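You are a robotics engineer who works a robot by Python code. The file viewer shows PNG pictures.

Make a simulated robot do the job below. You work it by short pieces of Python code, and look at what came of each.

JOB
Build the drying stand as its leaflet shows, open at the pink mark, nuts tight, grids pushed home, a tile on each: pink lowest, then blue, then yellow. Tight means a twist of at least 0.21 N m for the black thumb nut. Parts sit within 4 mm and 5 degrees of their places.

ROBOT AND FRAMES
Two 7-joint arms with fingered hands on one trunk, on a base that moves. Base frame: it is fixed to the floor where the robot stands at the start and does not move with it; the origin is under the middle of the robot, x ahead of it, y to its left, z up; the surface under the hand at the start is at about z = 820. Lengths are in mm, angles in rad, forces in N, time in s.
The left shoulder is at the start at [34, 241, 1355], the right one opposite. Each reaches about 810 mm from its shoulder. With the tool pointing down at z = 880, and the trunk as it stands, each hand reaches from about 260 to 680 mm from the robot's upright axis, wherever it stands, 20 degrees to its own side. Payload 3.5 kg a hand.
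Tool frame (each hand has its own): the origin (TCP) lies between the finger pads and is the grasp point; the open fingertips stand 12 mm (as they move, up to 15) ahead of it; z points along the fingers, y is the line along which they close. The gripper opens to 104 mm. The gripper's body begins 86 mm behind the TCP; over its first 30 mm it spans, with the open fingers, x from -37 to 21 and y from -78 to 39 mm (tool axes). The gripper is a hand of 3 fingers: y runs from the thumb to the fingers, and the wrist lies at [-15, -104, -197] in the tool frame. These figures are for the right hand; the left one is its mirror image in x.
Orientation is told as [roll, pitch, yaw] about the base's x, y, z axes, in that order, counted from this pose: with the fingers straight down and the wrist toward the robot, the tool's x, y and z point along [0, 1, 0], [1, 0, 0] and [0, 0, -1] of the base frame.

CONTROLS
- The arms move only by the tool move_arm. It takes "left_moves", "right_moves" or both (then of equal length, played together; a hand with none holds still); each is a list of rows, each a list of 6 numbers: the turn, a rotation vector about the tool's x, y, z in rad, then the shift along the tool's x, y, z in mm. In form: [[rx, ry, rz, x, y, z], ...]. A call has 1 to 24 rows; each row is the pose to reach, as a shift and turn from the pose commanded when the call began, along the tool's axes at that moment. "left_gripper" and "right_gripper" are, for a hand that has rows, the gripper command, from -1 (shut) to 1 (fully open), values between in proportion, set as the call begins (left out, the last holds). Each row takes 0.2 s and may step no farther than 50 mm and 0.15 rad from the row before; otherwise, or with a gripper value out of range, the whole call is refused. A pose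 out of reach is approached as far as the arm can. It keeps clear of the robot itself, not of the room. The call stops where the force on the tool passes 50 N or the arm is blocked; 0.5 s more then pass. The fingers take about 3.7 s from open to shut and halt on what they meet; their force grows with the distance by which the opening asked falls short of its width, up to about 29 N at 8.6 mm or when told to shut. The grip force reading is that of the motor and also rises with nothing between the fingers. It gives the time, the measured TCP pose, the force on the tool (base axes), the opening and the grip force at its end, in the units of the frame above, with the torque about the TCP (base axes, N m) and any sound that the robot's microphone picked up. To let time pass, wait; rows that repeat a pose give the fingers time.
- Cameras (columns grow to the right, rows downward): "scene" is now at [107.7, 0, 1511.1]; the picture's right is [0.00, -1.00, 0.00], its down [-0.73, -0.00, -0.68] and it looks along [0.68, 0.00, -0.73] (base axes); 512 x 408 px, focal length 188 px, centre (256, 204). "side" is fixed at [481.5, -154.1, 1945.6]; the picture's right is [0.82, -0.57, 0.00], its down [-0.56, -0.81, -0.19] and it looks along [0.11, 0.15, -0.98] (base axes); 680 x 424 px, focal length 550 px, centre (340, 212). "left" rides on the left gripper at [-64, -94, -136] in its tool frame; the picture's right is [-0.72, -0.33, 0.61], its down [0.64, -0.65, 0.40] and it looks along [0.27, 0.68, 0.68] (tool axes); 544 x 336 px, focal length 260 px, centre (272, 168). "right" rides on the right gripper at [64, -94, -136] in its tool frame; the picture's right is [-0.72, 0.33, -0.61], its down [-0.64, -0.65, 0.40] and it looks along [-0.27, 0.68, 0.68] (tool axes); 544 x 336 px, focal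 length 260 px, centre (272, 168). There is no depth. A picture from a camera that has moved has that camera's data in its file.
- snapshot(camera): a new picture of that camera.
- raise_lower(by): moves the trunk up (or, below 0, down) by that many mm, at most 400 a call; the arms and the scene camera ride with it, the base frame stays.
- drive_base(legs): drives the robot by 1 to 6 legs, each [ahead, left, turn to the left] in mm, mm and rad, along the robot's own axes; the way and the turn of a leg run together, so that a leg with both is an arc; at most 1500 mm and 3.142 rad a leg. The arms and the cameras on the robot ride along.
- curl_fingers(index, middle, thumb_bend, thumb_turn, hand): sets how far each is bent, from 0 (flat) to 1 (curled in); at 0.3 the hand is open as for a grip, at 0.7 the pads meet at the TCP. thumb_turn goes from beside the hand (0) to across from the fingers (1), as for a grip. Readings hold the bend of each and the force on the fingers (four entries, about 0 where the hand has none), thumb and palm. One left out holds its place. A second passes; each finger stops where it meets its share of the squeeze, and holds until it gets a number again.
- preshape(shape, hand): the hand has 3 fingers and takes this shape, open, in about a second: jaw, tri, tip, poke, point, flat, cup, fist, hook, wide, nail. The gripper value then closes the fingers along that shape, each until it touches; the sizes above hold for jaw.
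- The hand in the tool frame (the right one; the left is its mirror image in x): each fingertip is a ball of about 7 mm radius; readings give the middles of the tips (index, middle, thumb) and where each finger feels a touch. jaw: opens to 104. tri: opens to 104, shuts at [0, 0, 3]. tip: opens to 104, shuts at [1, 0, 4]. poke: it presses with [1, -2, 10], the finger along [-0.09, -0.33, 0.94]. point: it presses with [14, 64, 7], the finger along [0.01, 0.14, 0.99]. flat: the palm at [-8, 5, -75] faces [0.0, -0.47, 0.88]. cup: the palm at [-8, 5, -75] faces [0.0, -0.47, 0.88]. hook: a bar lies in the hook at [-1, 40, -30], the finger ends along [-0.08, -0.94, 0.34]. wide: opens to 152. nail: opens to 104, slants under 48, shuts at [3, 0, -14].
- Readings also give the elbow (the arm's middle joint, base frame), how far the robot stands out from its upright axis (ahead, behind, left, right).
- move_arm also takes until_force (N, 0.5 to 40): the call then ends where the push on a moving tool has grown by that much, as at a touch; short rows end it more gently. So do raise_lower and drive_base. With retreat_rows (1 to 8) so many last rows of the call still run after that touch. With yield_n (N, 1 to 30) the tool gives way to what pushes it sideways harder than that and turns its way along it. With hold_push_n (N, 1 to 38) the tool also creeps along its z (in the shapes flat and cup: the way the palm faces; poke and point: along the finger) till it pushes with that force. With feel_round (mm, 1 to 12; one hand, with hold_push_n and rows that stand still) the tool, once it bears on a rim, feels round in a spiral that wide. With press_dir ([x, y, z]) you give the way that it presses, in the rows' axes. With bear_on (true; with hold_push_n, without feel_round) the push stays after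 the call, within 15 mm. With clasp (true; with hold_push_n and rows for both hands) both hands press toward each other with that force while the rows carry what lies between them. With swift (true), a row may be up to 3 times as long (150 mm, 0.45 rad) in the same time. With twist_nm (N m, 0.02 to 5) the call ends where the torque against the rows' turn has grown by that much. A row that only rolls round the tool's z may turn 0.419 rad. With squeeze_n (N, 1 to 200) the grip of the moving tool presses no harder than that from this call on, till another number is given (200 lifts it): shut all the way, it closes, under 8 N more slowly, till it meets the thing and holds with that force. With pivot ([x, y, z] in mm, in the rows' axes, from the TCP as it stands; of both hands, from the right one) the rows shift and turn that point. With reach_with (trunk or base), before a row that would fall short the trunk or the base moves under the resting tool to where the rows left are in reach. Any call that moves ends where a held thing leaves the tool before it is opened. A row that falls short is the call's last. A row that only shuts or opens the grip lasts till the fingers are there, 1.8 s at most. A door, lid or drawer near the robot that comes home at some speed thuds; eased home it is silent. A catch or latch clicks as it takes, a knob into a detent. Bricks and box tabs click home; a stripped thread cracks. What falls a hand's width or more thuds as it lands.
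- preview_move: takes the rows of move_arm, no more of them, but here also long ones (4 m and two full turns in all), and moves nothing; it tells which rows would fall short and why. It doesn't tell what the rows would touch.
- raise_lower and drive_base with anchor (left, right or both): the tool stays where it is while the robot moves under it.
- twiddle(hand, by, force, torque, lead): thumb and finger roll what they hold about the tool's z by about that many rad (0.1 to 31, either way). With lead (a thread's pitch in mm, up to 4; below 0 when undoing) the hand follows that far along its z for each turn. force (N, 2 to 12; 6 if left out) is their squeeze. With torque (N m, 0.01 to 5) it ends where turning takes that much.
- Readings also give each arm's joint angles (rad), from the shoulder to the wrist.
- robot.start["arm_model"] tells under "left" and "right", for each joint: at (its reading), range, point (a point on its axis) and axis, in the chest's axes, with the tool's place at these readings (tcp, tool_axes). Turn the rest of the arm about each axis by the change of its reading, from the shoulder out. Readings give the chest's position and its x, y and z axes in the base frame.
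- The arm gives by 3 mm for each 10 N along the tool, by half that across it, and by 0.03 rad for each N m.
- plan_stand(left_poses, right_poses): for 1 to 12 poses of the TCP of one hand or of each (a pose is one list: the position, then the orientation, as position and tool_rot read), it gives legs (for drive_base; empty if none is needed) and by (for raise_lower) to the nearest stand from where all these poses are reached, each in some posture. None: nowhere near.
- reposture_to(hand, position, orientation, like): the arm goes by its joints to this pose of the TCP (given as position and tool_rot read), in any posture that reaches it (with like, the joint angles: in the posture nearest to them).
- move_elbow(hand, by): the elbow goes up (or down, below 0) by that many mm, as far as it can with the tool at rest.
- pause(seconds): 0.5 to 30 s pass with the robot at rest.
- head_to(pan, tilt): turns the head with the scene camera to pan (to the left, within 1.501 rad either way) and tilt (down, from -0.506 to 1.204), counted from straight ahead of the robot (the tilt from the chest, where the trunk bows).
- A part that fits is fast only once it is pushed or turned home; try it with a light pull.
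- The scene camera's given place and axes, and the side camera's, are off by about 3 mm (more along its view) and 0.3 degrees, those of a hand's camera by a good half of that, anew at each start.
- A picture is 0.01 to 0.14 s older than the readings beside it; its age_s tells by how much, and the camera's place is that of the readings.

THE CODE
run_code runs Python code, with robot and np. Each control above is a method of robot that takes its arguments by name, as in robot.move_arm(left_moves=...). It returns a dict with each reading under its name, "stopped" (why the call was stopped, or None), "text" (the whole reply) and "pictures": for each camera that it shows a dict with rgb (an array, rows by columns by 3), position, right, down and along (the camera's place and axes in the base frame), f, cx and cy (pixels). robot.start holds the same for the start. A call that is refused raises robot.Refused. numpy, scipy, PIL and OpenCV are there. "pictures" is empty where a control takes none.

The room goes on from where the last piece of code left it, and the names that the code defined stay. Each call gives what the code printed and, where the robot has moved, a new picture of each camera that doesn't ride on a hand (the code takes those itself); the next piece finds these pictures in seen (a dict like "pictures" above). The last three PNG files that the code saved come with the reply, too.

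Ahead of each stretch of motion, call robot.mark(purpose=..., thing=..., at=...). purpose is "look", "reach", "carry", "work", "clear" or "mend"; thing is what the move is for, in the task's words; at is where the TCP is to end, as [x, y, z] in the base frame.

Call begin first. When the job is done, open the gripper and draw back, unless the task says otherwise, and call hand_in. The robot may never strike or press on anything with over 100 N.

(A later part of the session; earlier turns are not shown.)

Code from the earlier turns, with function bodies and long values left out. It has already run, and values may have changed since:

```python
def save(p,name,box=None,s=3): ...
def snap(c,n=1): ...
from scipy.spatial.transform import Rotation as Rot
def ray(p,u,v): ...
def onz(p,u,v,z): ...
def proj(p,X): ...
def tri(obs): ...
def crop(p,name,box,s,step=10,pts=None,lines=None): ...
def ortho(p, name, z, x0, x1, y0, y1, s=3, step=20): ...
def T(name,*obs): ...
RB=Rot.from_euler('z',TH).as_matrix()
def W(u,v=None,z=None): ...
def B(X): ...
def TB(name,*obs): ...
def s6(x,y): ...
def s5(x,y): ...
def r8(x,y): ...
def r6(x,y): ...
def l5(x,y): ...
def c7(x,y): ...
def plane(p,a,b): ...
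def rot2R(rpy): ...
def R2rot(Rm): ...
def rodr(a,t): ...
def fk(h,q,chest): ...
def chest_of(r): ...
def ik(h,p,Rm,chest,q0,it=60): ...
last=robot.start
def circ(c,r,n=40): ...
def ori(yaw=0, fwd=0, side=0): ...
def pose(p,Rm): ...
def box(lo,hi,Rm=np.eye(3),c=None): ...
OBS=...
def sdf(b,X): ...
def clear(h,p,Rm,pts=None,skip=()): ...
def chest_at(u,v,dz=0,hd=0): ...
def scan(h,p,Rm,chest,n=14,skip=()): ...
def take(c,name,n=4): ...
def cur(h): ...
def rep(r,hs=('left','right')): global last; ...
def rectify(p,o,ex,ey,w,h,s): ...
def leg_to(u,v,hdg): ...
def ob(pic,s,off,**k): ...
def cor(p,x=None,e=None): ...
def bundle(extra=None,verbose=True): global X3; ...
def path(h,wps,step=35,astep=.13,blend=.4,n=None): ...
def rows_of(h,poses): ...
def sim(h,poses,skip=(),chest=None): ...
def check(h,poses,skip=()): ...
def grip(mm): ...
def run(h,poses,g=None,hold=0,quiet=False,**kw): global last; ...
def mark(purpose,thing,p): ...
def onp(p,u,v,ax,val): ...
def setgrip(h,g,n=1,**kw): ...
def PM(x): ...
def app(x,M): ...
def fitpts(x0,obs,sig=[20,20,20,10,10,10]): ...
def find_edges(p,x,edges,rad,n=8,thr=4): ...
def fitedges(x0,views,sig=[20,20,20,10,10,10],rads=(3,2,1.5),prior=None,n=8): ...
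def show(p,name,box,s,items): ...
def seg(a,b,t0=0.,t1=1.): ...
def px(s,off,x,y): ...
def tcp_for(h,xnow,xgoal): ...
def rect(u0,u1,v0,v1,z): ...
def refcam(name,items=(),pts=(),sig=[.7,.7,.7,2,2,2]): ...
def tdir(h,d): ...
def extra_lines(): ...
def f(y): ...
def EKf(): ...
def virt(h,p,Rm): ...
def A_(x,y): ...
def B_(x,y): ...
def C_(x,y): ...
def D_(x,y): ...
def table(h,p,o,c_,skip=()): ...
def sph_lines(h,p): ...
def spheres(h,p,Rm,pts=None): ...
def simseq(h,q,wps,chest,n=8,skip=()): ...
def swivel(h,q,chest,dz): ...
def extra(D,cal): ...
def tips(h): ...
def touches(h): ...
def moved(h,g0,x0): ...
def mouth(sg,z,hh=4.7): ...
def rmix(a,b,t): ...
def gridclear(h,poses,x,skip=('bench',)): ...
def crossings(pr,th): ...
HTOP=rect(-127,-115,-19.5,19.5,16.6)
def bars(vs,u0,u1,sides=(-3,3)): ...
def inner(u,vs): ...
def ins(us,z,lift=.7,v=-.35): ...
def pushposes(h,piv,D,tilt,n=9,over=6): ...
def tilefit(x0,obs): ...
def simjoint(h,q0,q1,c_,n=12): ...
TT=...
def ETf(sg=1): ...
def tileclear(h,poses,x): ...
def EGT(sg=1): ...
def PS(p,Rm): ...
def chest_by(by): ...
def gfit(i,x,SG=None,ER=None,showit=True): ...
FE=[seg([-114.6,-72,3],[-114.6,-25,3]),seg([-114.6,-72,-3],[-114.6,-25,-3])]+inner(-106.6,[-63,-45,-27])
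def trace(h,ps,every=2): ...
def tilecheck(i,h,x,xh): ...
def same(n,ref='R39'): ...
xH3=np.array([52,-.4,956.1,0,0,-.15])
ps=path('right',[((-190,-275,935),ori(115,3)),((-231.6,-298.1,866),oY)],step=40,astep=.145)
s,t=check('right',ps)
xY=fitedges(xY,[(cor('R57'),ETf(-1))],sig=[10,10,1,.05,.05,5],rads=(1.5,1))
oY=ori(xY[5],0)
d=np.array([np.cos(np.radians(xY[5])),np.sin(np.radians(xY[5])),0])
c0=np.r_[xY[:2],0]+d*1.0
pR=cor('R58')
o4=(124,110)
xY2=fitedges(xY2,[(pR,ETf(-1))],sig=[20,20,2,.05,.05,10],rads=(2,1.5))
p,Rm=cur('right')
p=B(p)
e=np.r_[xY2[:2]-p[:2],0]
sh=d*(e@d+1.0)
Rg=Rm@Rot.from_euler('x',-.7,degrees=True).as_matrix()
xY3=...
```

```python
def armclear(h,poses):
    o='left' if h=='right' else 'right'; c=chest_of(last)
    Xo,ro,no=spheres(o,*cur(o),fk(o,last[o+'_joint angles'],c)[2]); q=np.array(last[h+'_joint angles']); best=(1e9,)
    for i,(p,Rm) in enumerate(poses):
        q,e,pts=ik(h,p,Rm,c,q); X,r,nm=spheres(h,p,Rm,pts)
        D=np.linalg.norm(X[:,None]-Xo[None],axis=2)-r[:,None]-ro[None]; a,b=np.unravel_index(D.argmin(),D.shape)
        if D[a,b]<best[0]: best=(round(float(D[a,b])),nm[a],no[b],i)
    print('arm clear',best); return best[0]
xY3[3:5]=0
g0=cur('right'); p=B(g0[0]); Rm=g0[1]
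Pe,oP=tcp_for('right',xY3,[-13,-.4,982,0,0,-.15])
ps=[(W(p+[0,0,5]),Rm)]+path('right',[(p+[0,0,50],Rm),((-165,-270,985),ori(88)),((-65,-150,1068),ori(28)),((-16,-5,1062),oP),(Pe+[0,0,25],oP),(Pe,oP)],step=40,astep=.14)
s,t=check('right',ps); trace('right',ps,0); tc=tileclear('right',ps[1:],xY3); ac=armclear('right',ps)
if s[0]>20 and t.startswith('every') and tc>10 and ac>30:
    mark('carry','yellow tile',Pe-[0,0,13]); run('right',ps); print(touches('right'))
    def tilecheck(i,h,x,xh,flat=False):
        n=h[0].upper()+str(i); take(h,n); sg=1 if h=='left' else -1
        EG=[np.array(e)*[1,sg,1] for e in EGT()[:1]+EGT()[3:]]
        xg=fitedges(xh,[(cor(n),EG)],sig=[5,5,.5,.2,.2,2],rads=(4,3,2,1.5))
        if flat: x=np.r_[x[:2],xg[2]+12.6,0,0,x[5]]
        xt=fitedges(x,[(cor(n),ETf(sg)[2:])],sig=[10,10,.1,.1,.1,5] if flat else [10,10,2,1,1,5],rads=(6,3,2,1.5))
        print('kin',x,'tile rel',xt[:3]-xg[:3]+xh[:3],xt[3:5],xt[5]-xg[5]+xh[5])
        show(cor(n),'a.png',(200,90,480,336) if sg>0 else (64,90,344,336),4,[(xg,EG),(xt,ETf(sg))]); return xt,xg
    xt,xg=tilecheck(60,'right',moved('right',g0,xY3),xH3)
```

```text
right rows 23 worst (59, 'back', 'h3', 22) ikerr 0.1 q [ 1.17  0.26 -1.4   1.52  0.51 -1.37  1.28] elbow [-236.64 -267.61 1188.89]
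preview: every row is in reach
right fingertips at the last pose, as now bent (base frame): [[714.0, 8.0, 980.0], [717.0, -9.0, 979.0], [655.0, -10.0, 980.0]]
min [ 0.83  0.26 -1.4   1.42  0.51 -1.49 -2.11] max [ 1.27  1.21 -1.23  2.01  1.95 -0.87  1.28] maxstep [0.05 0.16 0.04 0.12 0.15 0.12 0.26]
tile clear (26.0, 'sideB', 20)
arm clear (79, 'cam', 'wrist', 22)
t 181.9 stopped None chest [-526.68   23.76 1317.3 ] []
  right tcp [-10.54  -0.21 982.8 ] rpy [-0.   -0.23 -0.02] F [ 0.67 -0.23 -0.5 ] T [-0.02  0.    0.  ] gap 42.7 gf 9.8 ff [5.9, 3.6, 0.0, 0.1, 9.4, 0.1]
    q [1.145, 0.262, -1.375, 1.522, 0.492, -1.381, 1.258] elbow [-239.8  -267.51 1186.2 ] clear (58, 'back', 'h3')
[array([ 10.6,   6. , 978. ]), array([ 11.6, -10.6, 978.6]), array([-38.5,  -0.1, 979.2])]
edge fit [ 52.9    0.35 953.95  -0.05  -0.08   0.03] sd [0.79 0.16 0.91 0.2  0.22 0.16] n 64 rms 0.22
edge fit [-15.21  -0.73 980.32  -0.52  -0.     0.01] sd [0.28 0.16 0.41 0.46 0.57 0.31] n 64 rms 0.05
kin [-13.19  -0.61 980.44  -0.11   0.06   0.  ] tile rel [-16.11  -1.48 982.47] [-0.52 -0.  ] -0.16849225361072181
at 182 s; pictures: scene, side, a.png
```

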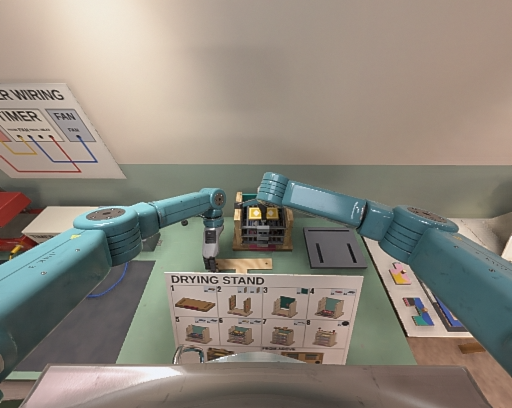

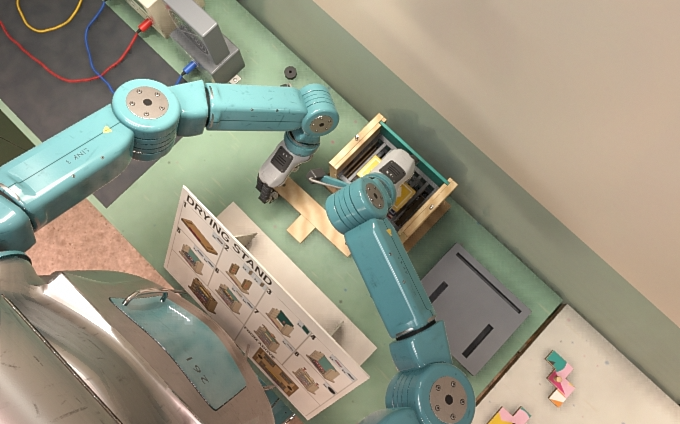

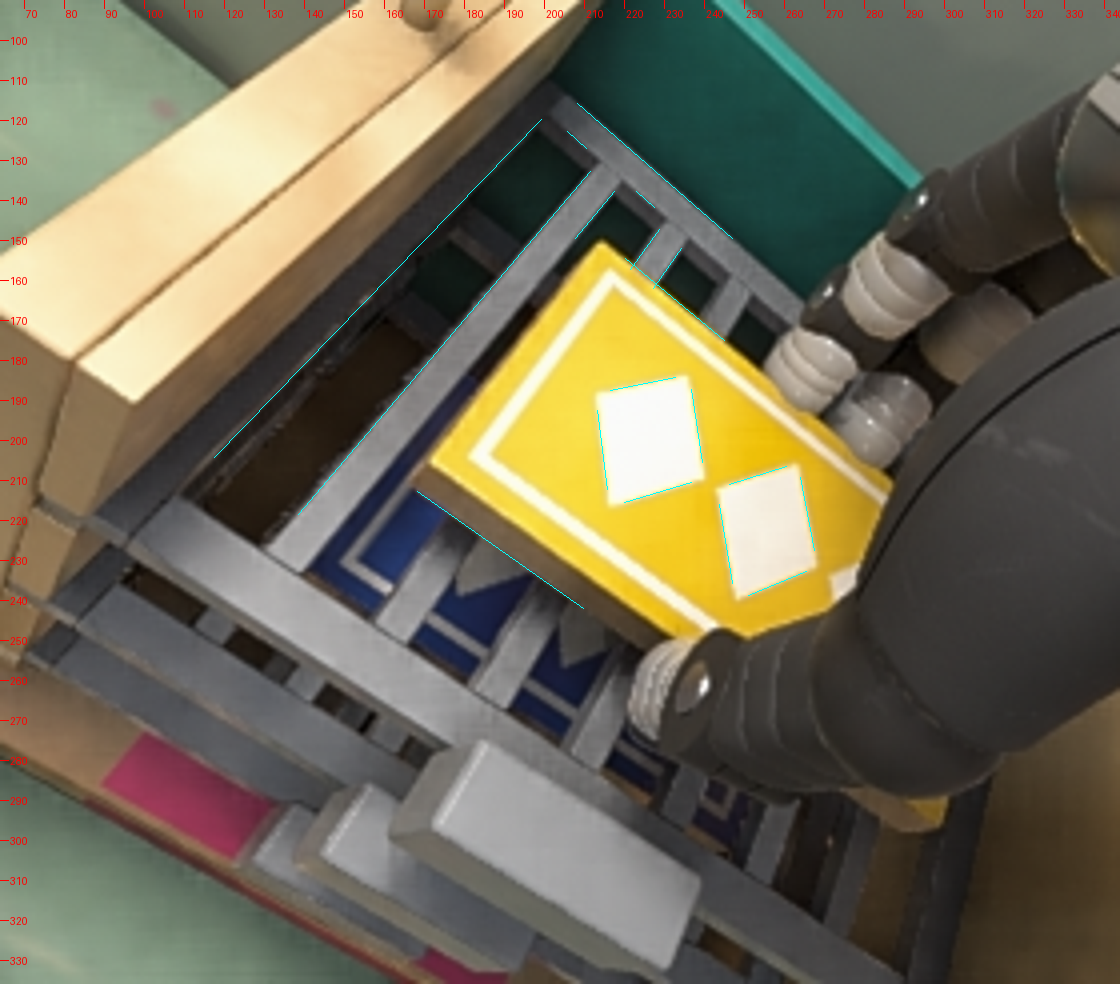

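```python
p,Rm=cur('right'); p=B(p)
run('right',[(W(p+[2.6,1.0,-dd]),Rm) for dd in (5,9,11,12.5,14,15.5,17)],until_force=2.5)
xt,xg=tilecheck(61,'right',xt+np.r_[B(cur('right')[0])-p,0,0,0],xH3,flat=True)
EG=[np.array(e)*[1,-1,1] for e in EGT()[:1]+EGT()[3:]]+inner(-106.6,[63,45,27])
xg=fitedges(xg,[(cor('R61'),EG)],sig=[5,5,2,.2,.2,2]); xt=fitedges(np.r_[xt[:2],xg[2]+12.6,0,0,xt[5]],[(cor('R61'),ETf(-1)[2:])],sig=[10,10,.1,.1,.1,5]); print(xt[:3]-xg[:3]+xH3[:3])
```

```text
t 183.8 stopped stopped in row 7 (right hand): the force on the tool changed by as much as was asked; the commanded pose now lies on the row's line, as far along as the tool got chest [-526.78   23.78 1317.3 ] []
  right tcp [ -7.62   2.17 970.  ] rpy [ 0.06 -0.17  0.04] F [ 0.02 -0.41  0.  ] T [0.   0.02 0.04] gap 43.1 gf 10.0 ff [6.8, 3.0, 0.0, 0.1, 10.0, 0.0]
    q [1.126, 0.248, -1.381, 1.482, 0.473, -1.346, 1.255] elbow [-240.53 -264.51 1176.7 ] clear (46, 'back', 'h3')
edge fit [ 60.81   1.1  952.08  -0.07  -0.07   0.13] sd [0.81 0.16 0.86 0.21 0.22 0.16] n 56 rms 0.29
edge fit [-12.07   0.69 964.77  -0.02  -0.02  -0.29] sd [0.13 0.07 0.14 0.1  0.1  0.25] n 64 rms 0.14
kin [-12.29   1.64 964.68   0.     0.     0.01] tile rel [-20.89  -0.81 968.79] [-0.02 -0.02] -0.5732901244437648
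edge fit [ 61.91   0.93 950.93  -0.09  -0.08  -0.  ] sd [0.7  0.14 0.73 0.19 0.2  0.13] n 55 rms 0.2
edge fit [-11.54   0.4  963.94  -0.04  -0.03  -0.31] sd [0.32 0.18 0.48 0.11 0.11 0.26] n 64 rms 0.25
[-21.45  -0.93 969.12]
at 184 s; pictures: scene, side, a.png
```

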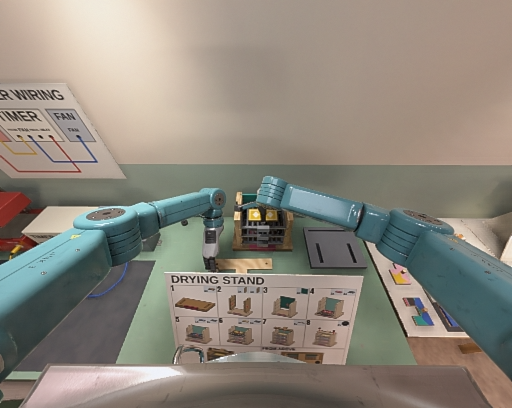

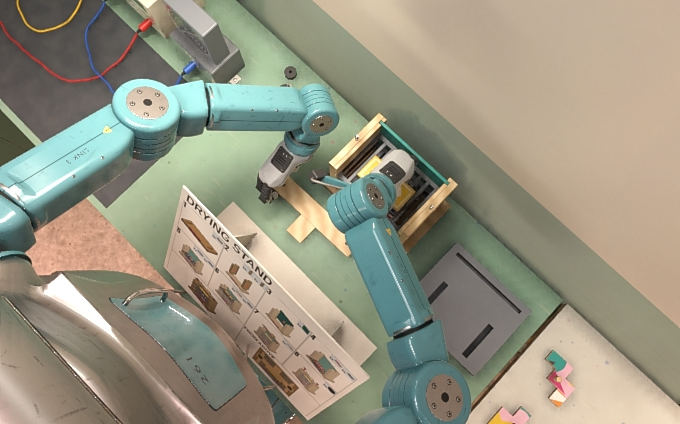

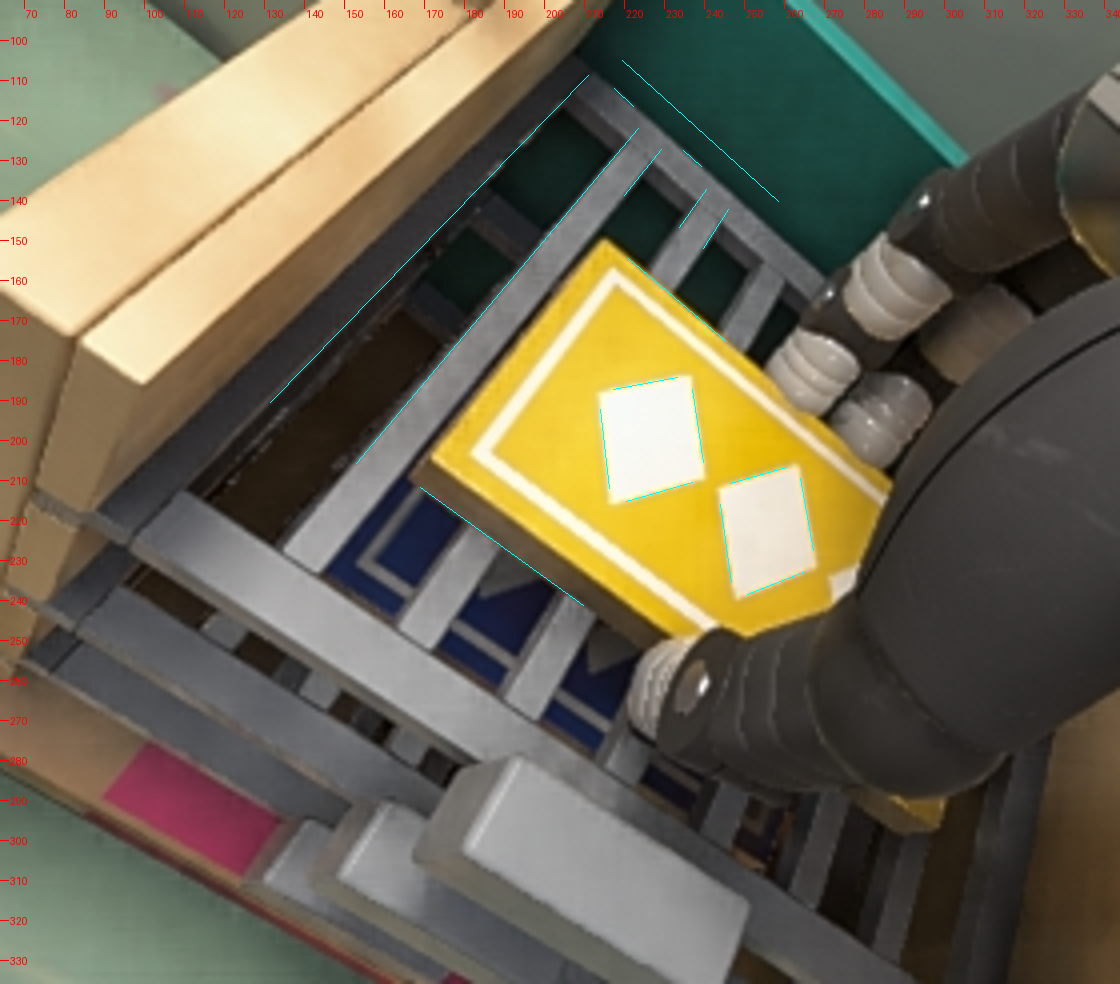

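```python
pR=cor('R61'); o4=(64,90)
xg=fitpts(xH3,[(pR,[-106.6,70.8,3],px(4,o4,187,491)),(pR,[-114.6,70.8,3],px(4,o4,131,541)),(pR,[-8,70.8,3],px(4,o4,565,100)),(pR,[-106.6,57,3],px(4,o4,283,550)),(pR,[-106.6,51,3],px(4,o4,320,573)),(pR,[-106.6,21,3],px(4,o4,501,692))],sig=[5,5,5,.2,.2,2])
xg=fitedges(xg,[(pR,EG)],sig=[5,5,2,.2,.2,2],rads=(2,1.5)); xt=fitedges(np.r_[-13,1,xg[2]+12.6,0,0,xt[5]],[(pR,ETf(-1)[2:])],sig=[10,10,.1,.1,.1,5]); print(xt[:3]-xg[:3]+xH3[:3])
show(pR,'a.png',(64,90,344,336),4,[(xg,EG),(xt,ETf(-1))])
```

```text
pts fit [ 53.29   1.8  949.07  -0.18   0.13   0.39] sd [0.26 0.27 0.54 0.19 0.18 0.15] res [-0.2 -0.5  1.8 -0.5 -0.3 -0.8 -0.9  0.1 -0.4  0.7 -0.3  0.8]
edge fit [ 52.13   1.04 952.49  -0.08  -0.98   0.02] sd [0.44 0.12 0.42 0.21 0.56 0.11] n 88 rms 0.2
edge fit [-12.31   0.82 965.14  -0.02  -0.01  -0.25] sd [0.11 0.06 0.11 0.1  0.1  0.24] n 64 rms 0.1
[-12.44  -0.62 968.75]
at 184 s; pictures: a.png
```

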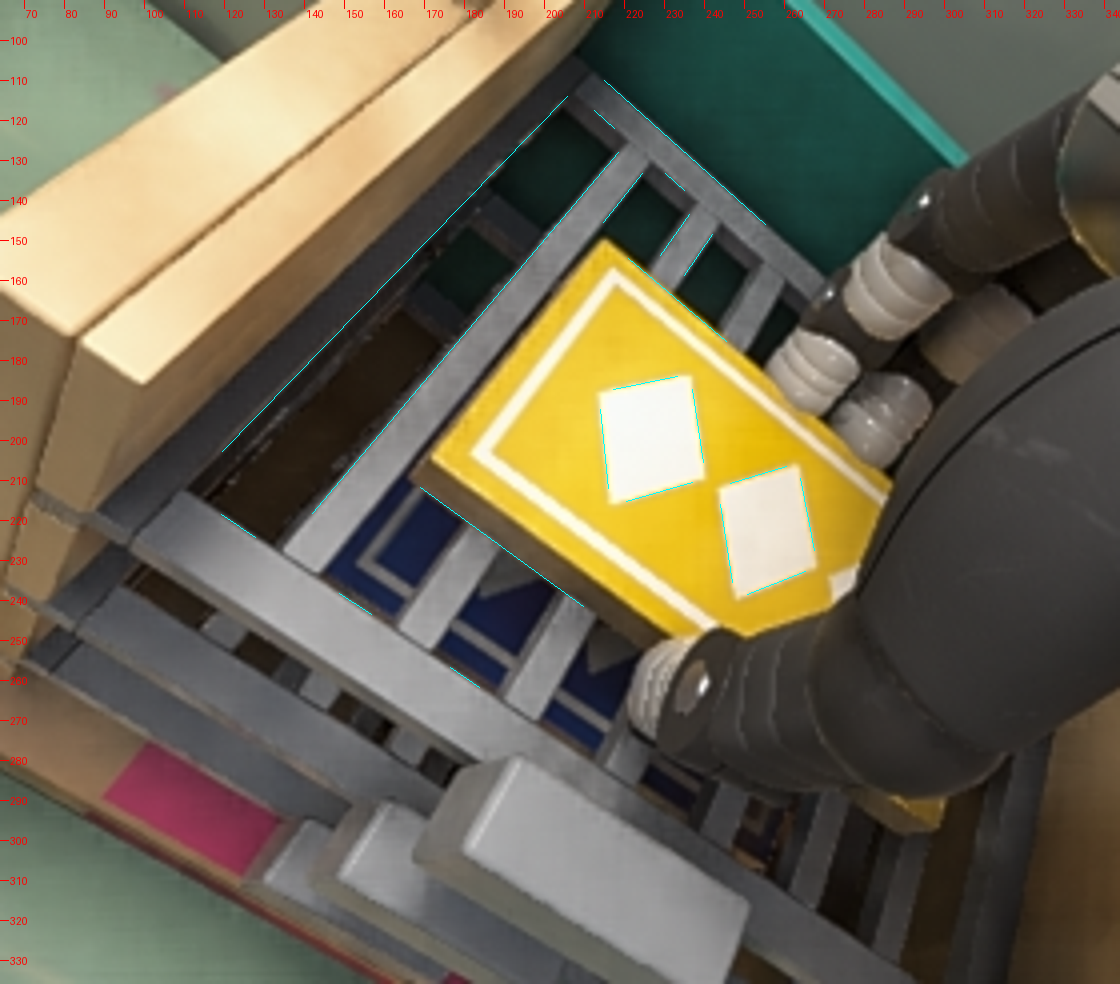

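```python
def oriT(yaw,tilt,roll=0): return ori(yaw)@Rot.from_euler('xy',[-tilt,roll],degrees=True).as_matrix()
print(RB.T@oriT(0,20)[:,2])
c_=chest_of(last); qL=np.array([1.44,-0.24,-1.69,0.95,0.81,-1.25,1.36]); x_,R_,ptsL,_=fk('left',qL,c_); XL,rL,nL=spheres('left',x_,R_,ptsL)
PT=np.array([[1.5,89.4,1021.5],[1,-90.4,1021.5],[-19,110,1050],[1,-90,1050],[-64,-90,1001]])
for cam in [(-160,-300,1060),(-170,-300,1080)]:
  for yaw,tilt in [(30,25),(40,25),(40,35),(50,25),(50,35),(60,20)]:
    Rm=oriT(yaw,tilt); p=np.array(cam)-RB.T@Rm@np.array([64,-94,-136])
    q=np.array(last['right_joint angles']); a=cur('right')
    for t in np.linspace(0,1,12): q,e,pts=ik('right',a[0]+(W(p)-a[0])*t,Rot.from_rotvec(Rot.from_matrix(Rm@a[1].T).as_rotvec()*t).as_matrix()@a[1],c_,q)
    X,r,nm=spheres('right',W(p),Rm,pts); D=(np.linalg.norm(X[:,None]-XL[None],axis=2)-r[:,None]-rL[None]).min()
    print(cam,yaw,tilt,p.round(),proj(virt('right',p,Rm),W(PT)).round().tolist(),clear('right',W(p),Rm,pts),round(D),round(e),q.round(2))
```

```text
[ 0.34 -0.   -0.94]
(-160, -300, 1060) 30 25 [  -4. -284.  976.] [[59.0, -131.0], [155.0, -15.0], [35.0, -202.0], [175.0, -48.0], [46.0, -51.0]] (95, 'wall', 'h3') 140 0 [ 1.17  1.16 -1.66  1.61  0.57  0.01  0.77]
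(-160, -300, 1060) 40 25 [ -10. -257.  976.] [[136.0, -58.0], [204.0, 29.0], [126.0, -108.0], [224.0, 2.0], [118.0, 2.0]] (97, 'wall', 'h3') 123 0 [ 1.58  1.04 -2.22  1.55  0.9   0.25  0.56]
(-160, -300, 1060) 40 35 [  -0. -249. 1003.] [[103.0, -12.0], [171.0, 69.0], [93.0, -54.0], [191.0, 44.0], [82.0, 43.0]] (98, 'wall', 'h3') 113 0 [ 1.06  1.13 -1.51  1.55  0.32  0.25  0.92]
(-160, -300, 1060) 50 25 [ -19. -232.  976.] [[192.0, -5.0], [243.0, 67.0], [187.0, -43.0], [263.0, 43.0], [171.0, 44.0]] (102, 'wall', 'h3') 105 0 [ 1.76  0.87 -2.56  1.5   0.98  0.49  0.56]
(-160, -300, 1060) 50 35 [ -11. -222. 1003.] [[159.0, 37.0], [211.0, 104.0], [154.0, 3.0], [230.0, 81.0], [137.0, 82.0]] (104, 'wall', 'h3') 94 0 [ 1.39  1.05 -1.97  1.49  0.53  0.45  0.78]
(-160, -300, 1060) 60 20 [ -37. -215.  964.] [[252.0, 16.0], [294.0, 84.0], [252.0, -18.0], [316.0, 61.0], [229.0, 61.0]] (112, 'wall', 'h3') 95 0 [ 1.    1.01 -1.33  1.45  2.29 -0.58 -1.29]
(-170, -300, 1080) 30 25 [ -14. -284.  996.] [[62.0, -101.0], [152.0, 13.0], [40.0, -164.0], [170.0, -17.0], [52.0, -11.0]] (105, 'wall', 'h3') 128 0 [ 1.23  1.22 -1.69  1.7   0.66 -0.03  0.7 ]
(-170, -300, 1080) 40 25 [ -20. -257.  996.] [[136.0, -36.0], [198.0, 53.0], [125.0, -81.0], [217.0, 28.0], [118.0, 33.0]] (107, 'wall', 'h3') 109 0 [ 1.73  1.06 -2.37  1.64  1.05  0.25  0.44]
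(-170, -300, 1080) 40 35 [ -10. -249. 1023.] [[101.0, 8.0], [166.0, 90.0], [92.0, -32.0], [184.0, 67.0], [81.0, 72.0]] (108, 'wall', 'h3') 101 0 [ 1.14  1.19 -1.58  1.64  0.38  0.22  0.89]
(-170, -300, 1080) 50 25 [ -29. -232.  996.] [[189.0, 13.0], [237.0, 88.0], [185.0, -23.0], [256.0, 66.0], [168.0, 70.0]] (112, 'wall', 'h3') 89 0 [ 1.83  0.94 -2.56  1.59  0.91  0.43  0.6 ]
(-170, -300, 1080) 50 35 [ -21. -222. 1023.] [[156.0, 53.0], [205.0, 123.0], [152.0, 21.0], [224.0, 102.0], [134.0, 107.0]] (114, 'wall', 'h3') 80 0 [ 1.52  1.1  -2.08  1.59  0.6   0.43  0.75]
(-170, -300, 1080) 60 20 [ -47. -215.  984.] [[248.0, 32.0], [286.0, 104.0], [247.0, 0.0], [307.0, 83.0], [224.0, 85.0]] (122, 'wall', 'h3') 76 0 [ 1.07  1.07 -1.4   1.55  2.29 -0.55 -1.23]
at 184 s; pictures: none, as the robot has not moved
```

```python
p,Rm=cur('right'); p=B(p)
mark('clear','yellow tile',[-55,-215,990])
setgrip('right',grip(55))
ps=[(W(p+[-.3,0,6]),Rm)]+path('right',[(p+[-1,0,40],Rm),((-14,-5,1055),Rm),((-50,-140,1062),oriT(45,0)),((-55,-215,990),oriT(62,20))],step=40,astep=.14)
s,t=check('right',ps); Q=trace('right',ps,0); ac=armclear('right',ps)
ft=min(float(sdf(b,B(P_+R_@np.array(f_)))) for P_,R_ in ps[2:] for b in OBS.values() for f_ in ([0,36,4],[0,-38,4])); print(ft)
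if s[0]>20 and t.startswith('every') and ac>30 and ft>15 and Q[:,5].max()<-.3:
    run('right',ps)
    take('right','R62'); take('side','S62',10); take('left','L62')
    SA=np.array([1.5,89.4,1021.5]); SB=np.array([1.0,-90.4,1021.5])
    crop(cor('R62'),'a.png',(160,0,380,200),5,10,pts=W(np.array([SA,SB])))
    crop(cor('S62'),'b.png',(260,100,470,270),6,10,pts=W(np.array([SA,SB,[-126.7,-13.3,829.6]])),lines=[W(app([-13,-.4,968.7,0,0,0],e)) for e in TT])
```

```text
t 185.2 stopped None chest [-526.9   23.7 1317.3] []
  right tcp [ -8.01   2.25 970.2 ] rpy [ 0.06 -0.29  0.04] F [-1.23 -1.08  0.  ] T [-0.02 -0.04  0.  ] gap 54.6 gf 0.1 ff [0.0, 1.6, 0.0, 0.0, 0.0, 0.0]
    q [1.126, 0.25, -1.381, 1.484, 0.469, -1.347, 1.257] elbow [-240.53 -264.51 1176.7 ] clear (46, 'back', 'h3')
[[6.4, 33.7, 4.5], [-11.1, 33.9, 4.1], [1.2, -36.4, 3.0]] ['right_touch: [-, [-10.8, 61.6, -31.1], -]']
right rows 13 worst (51, 'back', 'h3', 0) ikerr 0.1 q [ 0.84  1.04 -1.06  1.57  2.08 -0.69 -1.12] elbow [-374.4  -464.82 1203.07]
preview: every row is in reach
right fingertips at the last pose, as now bent (base frame): [[691.0, -190.0, 996.0], [707.0, -195.0, 996.0], [676.0, -255.0, 973.0]]
min [ 0.84  0.25 -1.38  1.49  0.48 -1.49 -1.12] max [ 1.24  1.05 -1.06  1.86  2.08 -0.65  1.25] maxstep [0.13 0.12 0.07 0.12 0.34 0.15 0.48]
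arm clear (72, 'cam', 'wrist', 0)
35.37392149171757
t 188.2 stopped None chest [-526.6    23.64 1317.  ] []
  right tcp [ -53.62 -216.76  988.5 ] rpy [18.34 -9.47 63.46] F [0.53 0.1  0.2 ] T [ 0.    0.06 -0.05] gap 55.6 gf 0.1 ff [0.1, 0.0, 0.0, 0.0, 0.0, 0.1]
    q [0.785, 1.031, -0.99, 1.555, 2.063, -0.71, -1.131] elbow [-376.14 -463.88 1194.9 ] clear (126, 'leaflet', 'cam')
at 188 s; pictures: scene, side, a.png, b.png
```

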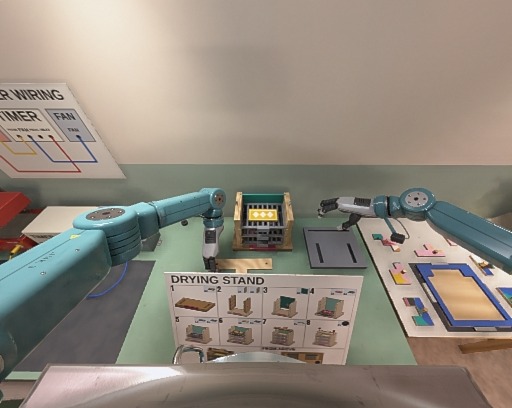

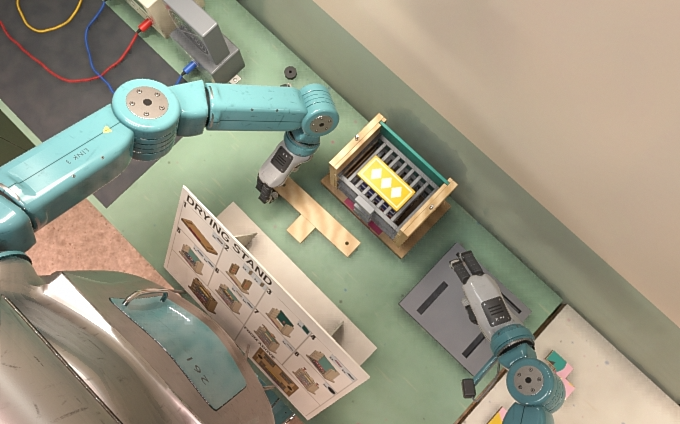

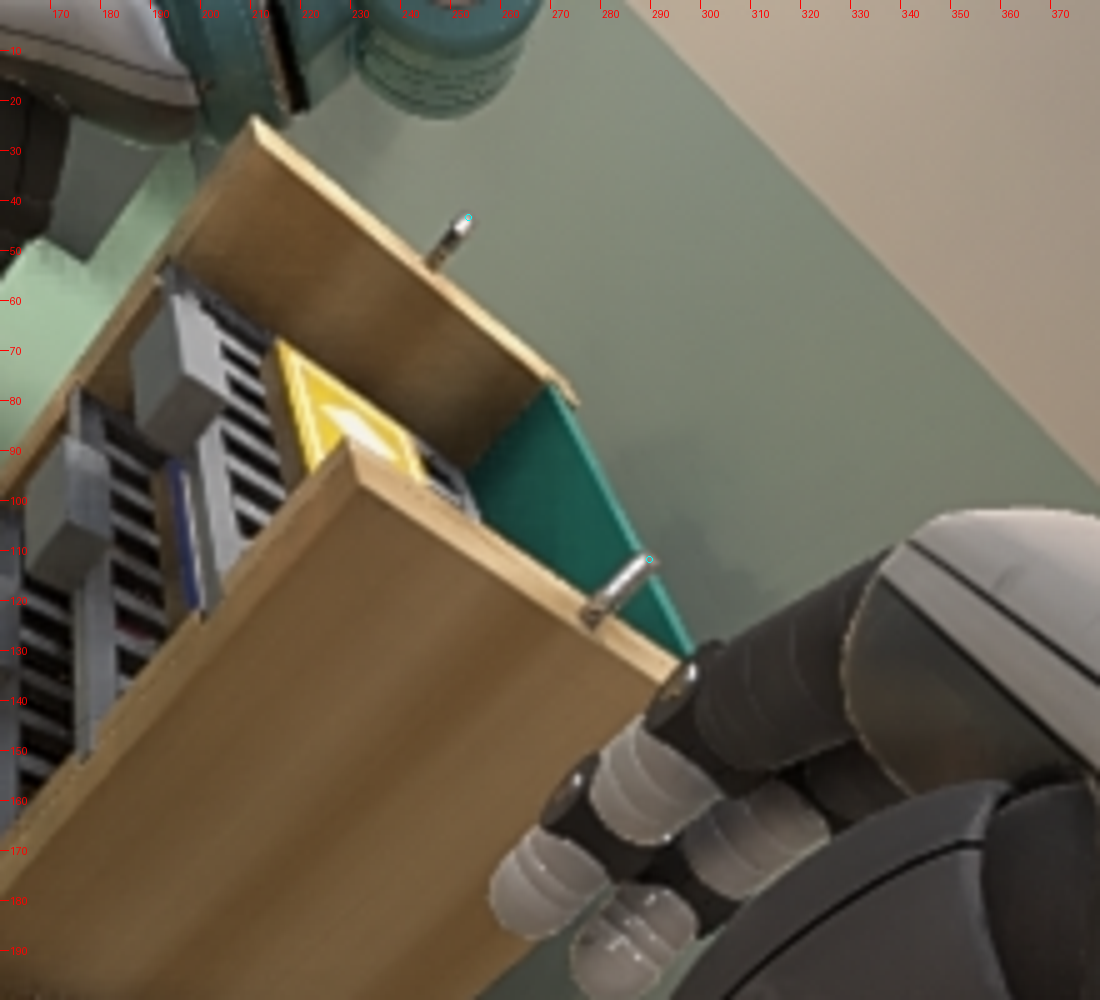

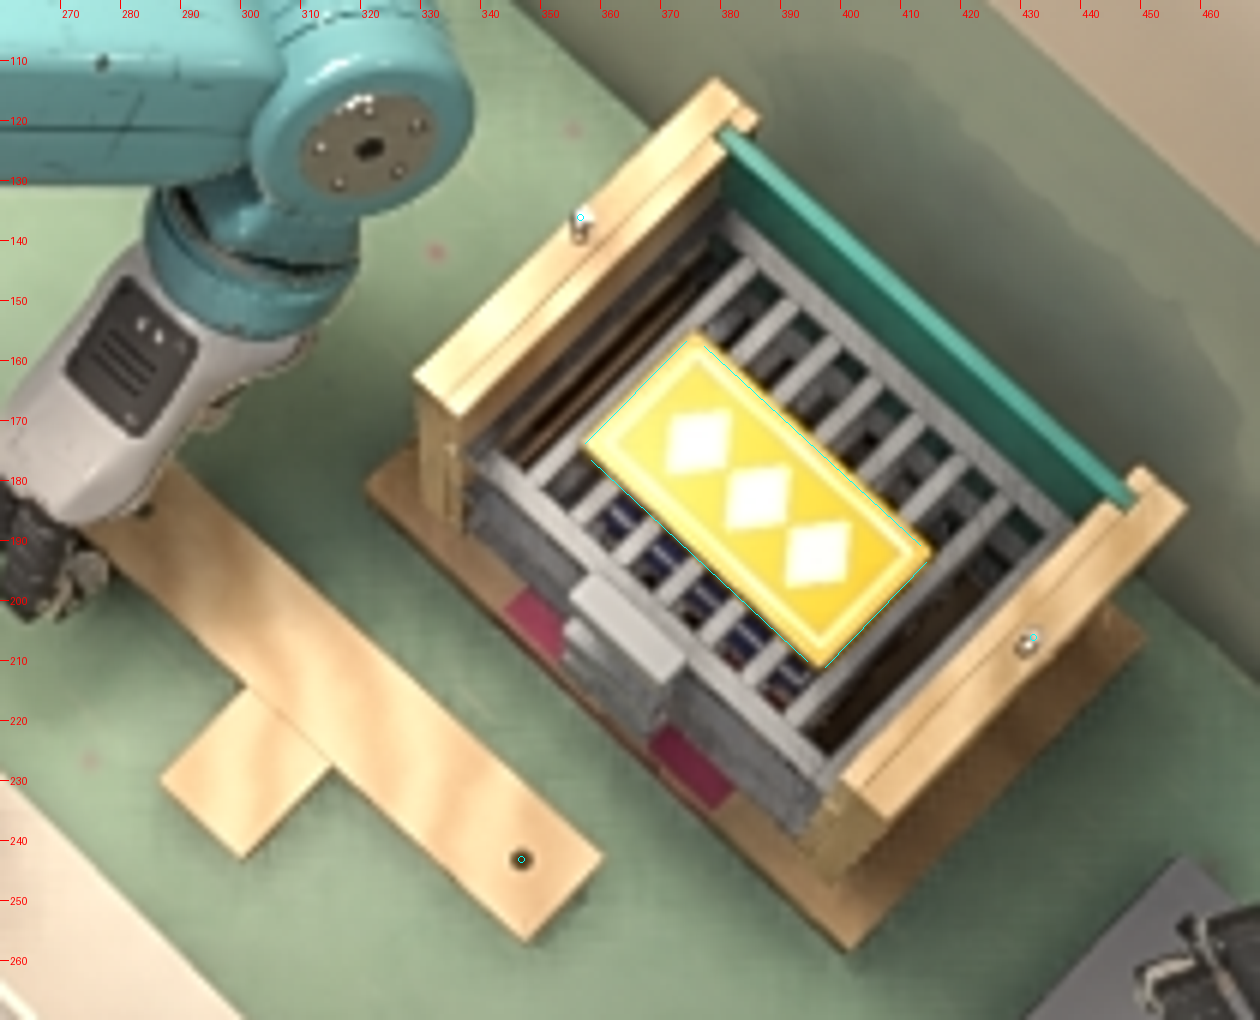

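```python
OBS['tile3']=box([-38,-52,959],[13,50,969])
def circ(c,r,n=10): return [seg([c[0]+r*np.cos(a),c[1]+r*np.sin(a),c[2]],[c[0]+r*np.cos(a+2*np.pi/n),c[1]+r*np.sin(a+2*np.pi/n),c[2]]) for a in np.arange(n)*2*np.pi/n]
BW=19.9;BL=109.6;BH=89.75;BT=9.6
BTOP=[seg([-BW,-105,0],[-BW,105,0]),seg([BW,-105,0],[BW,-24,0]),seg([BW,24,0],[BW,105,0]),seg([-17,BL,0],[17,BL,0]),seg([-17,-BL,0],[17,-BL,0]),seg([24,20,0],[61,20,0]),seg([24,-20,0],[61,-20,0]),seg([64.4,-17,0],[64.4,17,0])]
xK=np.array([-128.2,76.4,829.6,0,0,180.93])
xKs=fitedges(xK,[(cor('S0'),BTOP),(cor('R56'),[BTOP[0],BTOP[4],BTOP[6]])],sig=[5,5,.3,.05,.05,3])
BLN=[seg([BW,-105,0],[BW,-62,0]),seg([-17,-BL,0],[17,-BL,0]),seg([-BW,-108,0],[-BW,-95,0]),seg([-BW,-25,-BT],[-BW,20,-BT]),seg([BW,-5,0],[BW,20,0])][:4]+circ([0,-BH,0],3.5,6)
xKl=fitedges(xKs,[(cor('L62'),BLN)],sig=[5,5,.5,.05,.05,3],rads=(4,3,2,1.5),n=5)
show(cor('L62'),'a.png',(140,160,380,336),5,[(xKl,BTOP+BLN)])
show(cor('L62'),'b.png',(280,190,360,270),12,[(xKl,BLN[:3]+circ([0,-BH,0],3.5,24))])
```

```text
edge fit [-128.68   76.37  829.96    0.01   -0.01  180.96] sd [0.14 0.18 0.22 0.05 0.05 0.13] n 88 rms 0.14
edge fit [-128.8    77.02  829.73    0.     -0.    180.69] sd [0.26 0.21 0.48 0.05 0.05 0.11] n 50 rms 0.49
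at 188 s; pictures: a.png, b.png
```

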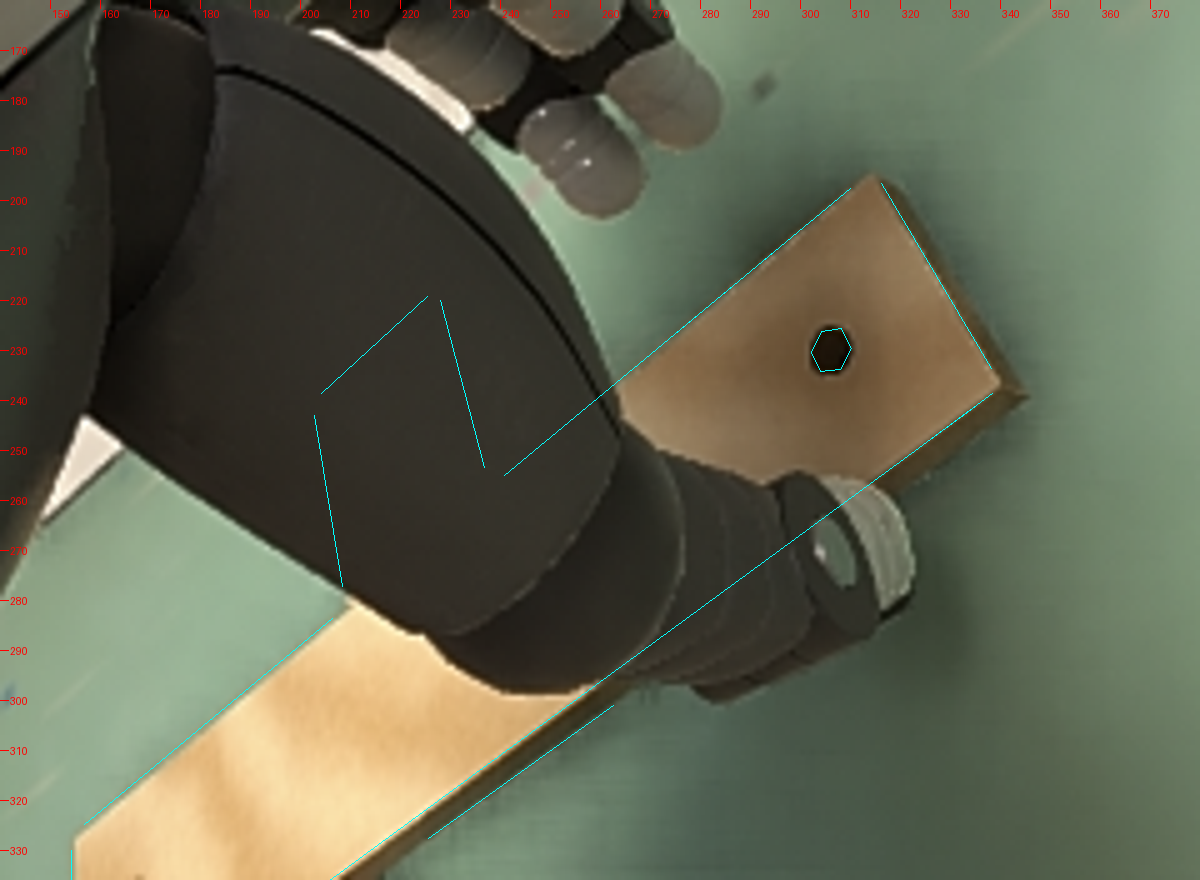

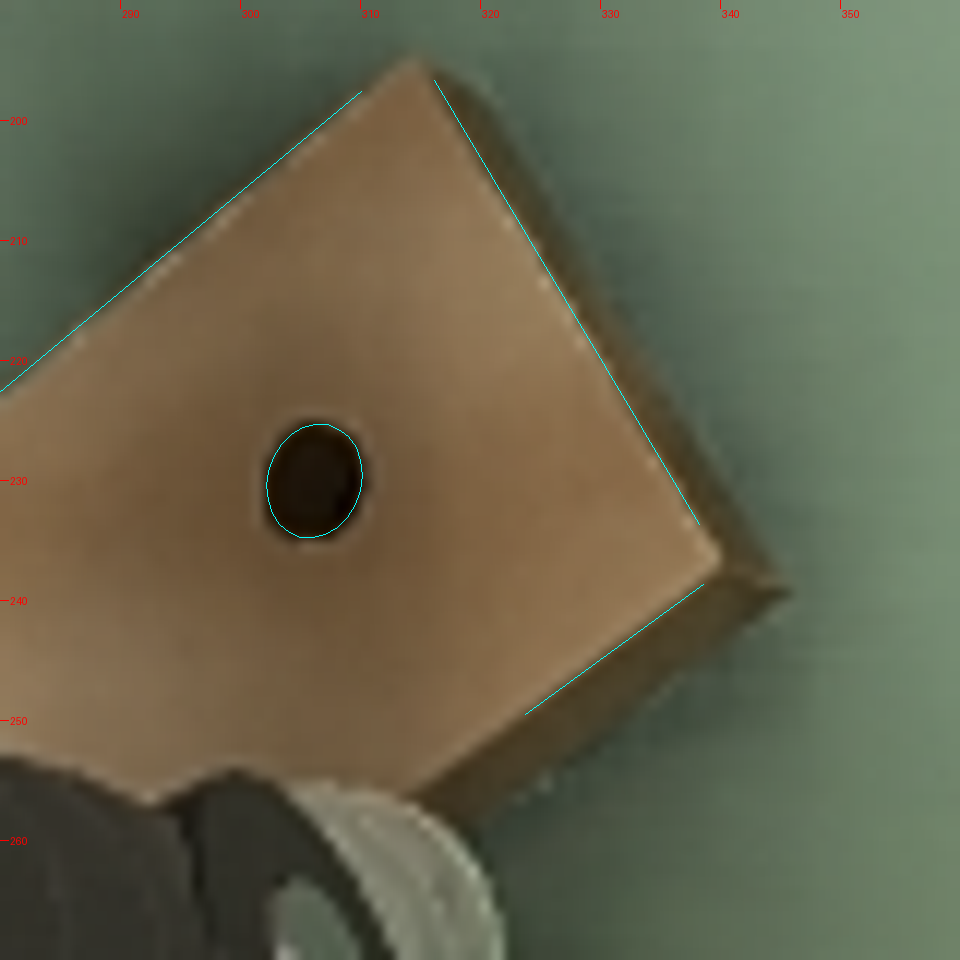

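```python
mark('reach','top bar',[-131,164,832])
oB=ori(-179.1,-.3,-1.5)
ps=[(W(np.array([u,v,z])),oB) for u,v,z in[(-130,167,855),(-131,165,846),(-131,164,839),(-131,164,835),(-131,164,832.5),(-131,164,831),(-131,164,829.8)]]
s,t=check('left',ps)
if t.startswith('every') and s[0]>10: run('left',ps,until_force=3)
print(tips('left'),touches('left'))
take('left','L63'); take('right','R63')
xKl=fitedges(xKl,[(cor('L63'),BLN)],sig=[5,5,.5,.05,.05,3],rads=(5,3,2,1.5),n=5)
show(cor('L63'),'a.png',(100,140,380,336),4,[(xKl,BTOP+BLN)])
show(cor('R63'),'b.png',(60,0,300,150),4,[])
```

```text
left rows 7 worst (12, 'sideA', 'wrist', 6) ikerr 0.1 q [ 1.11  0.08 -1.64  0.58  1.72 -1.63 -2.65] elbow [-245.19  261.62 1163.54]
preview: every row is in reach
left fingertips at the last pose, as now bent (base frame): [[505.0, 133.0, 826.0], [508.0, 116.0, 828.0], [574.0, 141.0, 827.0]]
t 190.6 stopped stopped in row 7 (left hand): the force on the tool changed by as much as was asked; the commanded pose now lies on the row's line, as far along as the tool got chest [-526.7    23.66 1317.  ] []
  left tcp [-129.89  163.53  831.  ] rpy [  -1.72    0.21 -179.24] F [-0.47 -0.31  0.6 ] T [-0.02 -0.03 -0.01] gap 53.3 gf 0.0 ff [0.1, 0.0, 0.1, 0.0, 0.5, 0.0]
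    q [1.107, 0.084, -1.632, 0.579, 1.71, -1.639, -2.653] elbow [-244.11  264.35 1163.6 ] clear (13, 'sideA', 'wrist')
[[-164.38  169.23  826.15]
 [-163.56  152.79  828.34]
 [ -95.3   164.3   828.05]] [None, None, array([-91.1, 167.3, 818.9])]
edge fit [-128.94   77.25  829.5     0.      0.    180.63] sd [0.28 0.19 0.44 0.05 0.05 0.11] n 50 rms 0.55
at 191 s; pictures: scene, side, a.png, b.png
```

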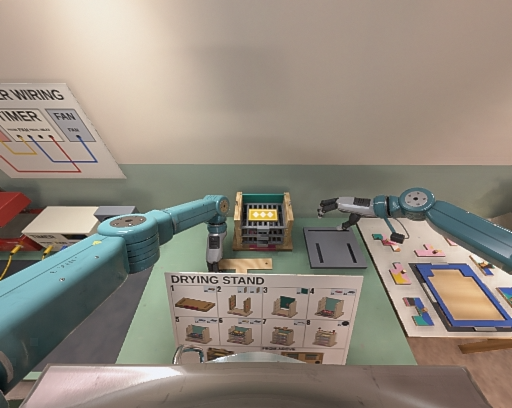

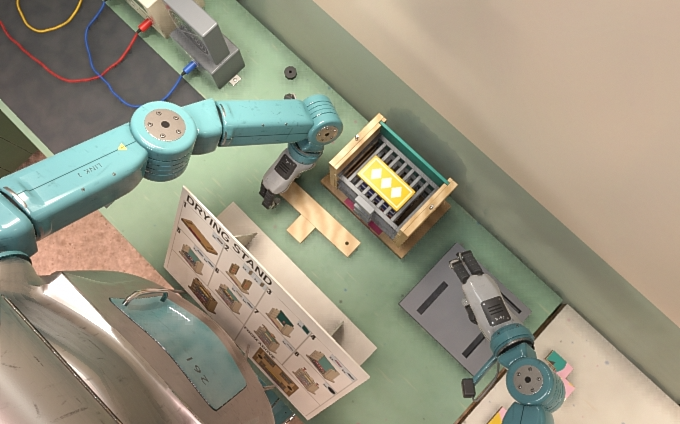

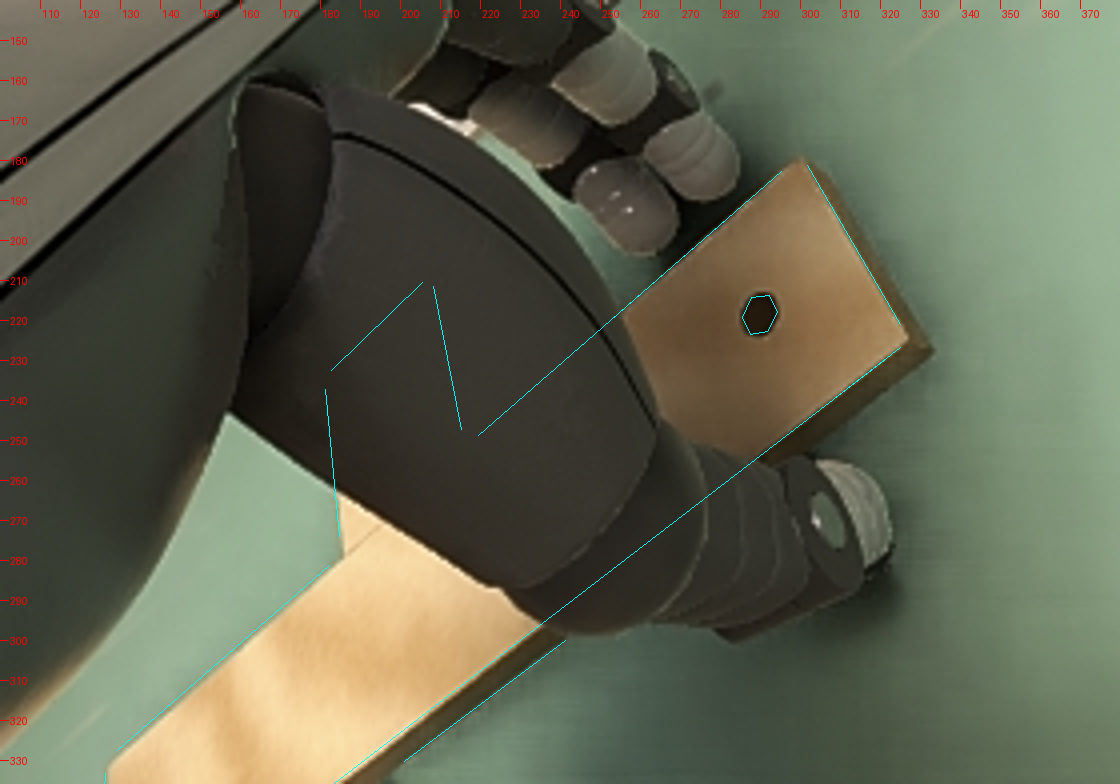

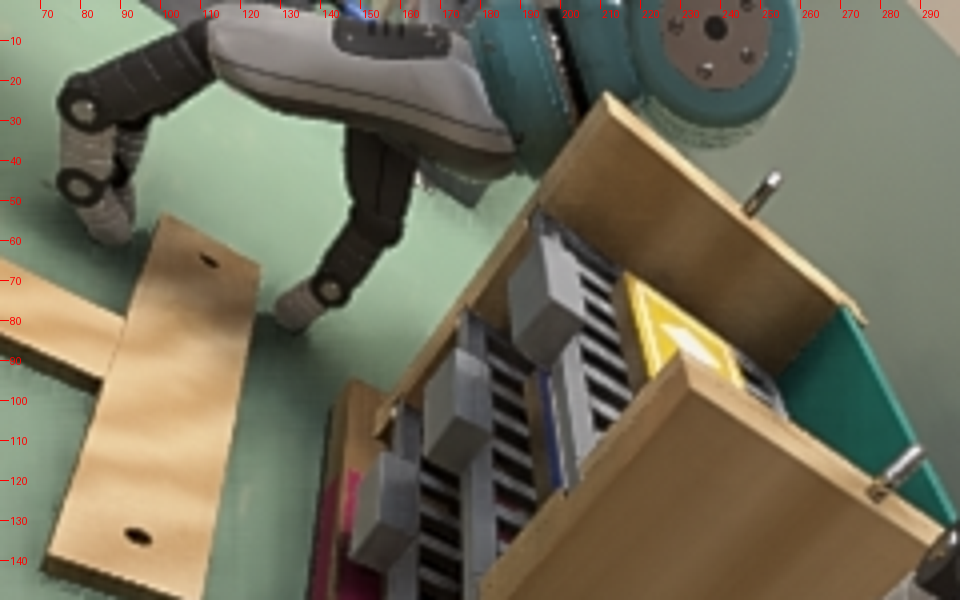

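```python
p,Rm=cur('left'); p=B(p)
oB=ori(-179.2,.4,-1.0)
run('left',[(W(p+[-1.2,0,0]),oB)],g=-1,hold=6,squeeze_n=18,hold_push_n=6)
print(tips('left'),touches('left'))
take('left','L64'); xKl=fitedges(xKl,[(cor('L64'),BLN)],sig=[5,5,1,1,2,3],rads=(5,3,2,1.5),n=5)
show(cor('L64'),'a.png',(100,140,380,336),4,[(xKl,BTOP+BLN)])
take('right','R64'); show(cor('R64'),'b.png',(30,0,230,180),5,[(xKs,BTOP)])
```

```text
t 192.4 stopped None chest [-527.09   23.74 1317.  ] []
  left tcp [-133.08  162.33  832.7 ] rpy [  -0.57    0.11 -179.24] F [-1.94 -0.02  4.4 ] T [ 0.07  0.11 -0.01] gap 33.1 gf 18.0 ff [15.3, 6.8, 0.0, 0.0, 18.1, 0.0]
    q [1.107, 0.089, -1.635, 0.604, 1.7, -1.637, -2.621] elbow [-244.09  263.43 1163.4 ] clear (9, 'sideA', 'wrist')
[[-156.27  168.18  828.28]
 [-156.74  151.08  829.06]
 [-107.28  162.13  829.25]] [array([-153.3,  168.7,  826.6]), array([-151.3,  151.4,  828.8]), array([-112.4,  162.9,  830.1])]
edge fit [-129.5    77.    830.1    -0.29    0.29  181.02] sd [0.49 0.33 0.95 0.83 1.07 0.37] n 49 rms 0.55
at 192 s; pictures: scene, side, a.png, b.png
```

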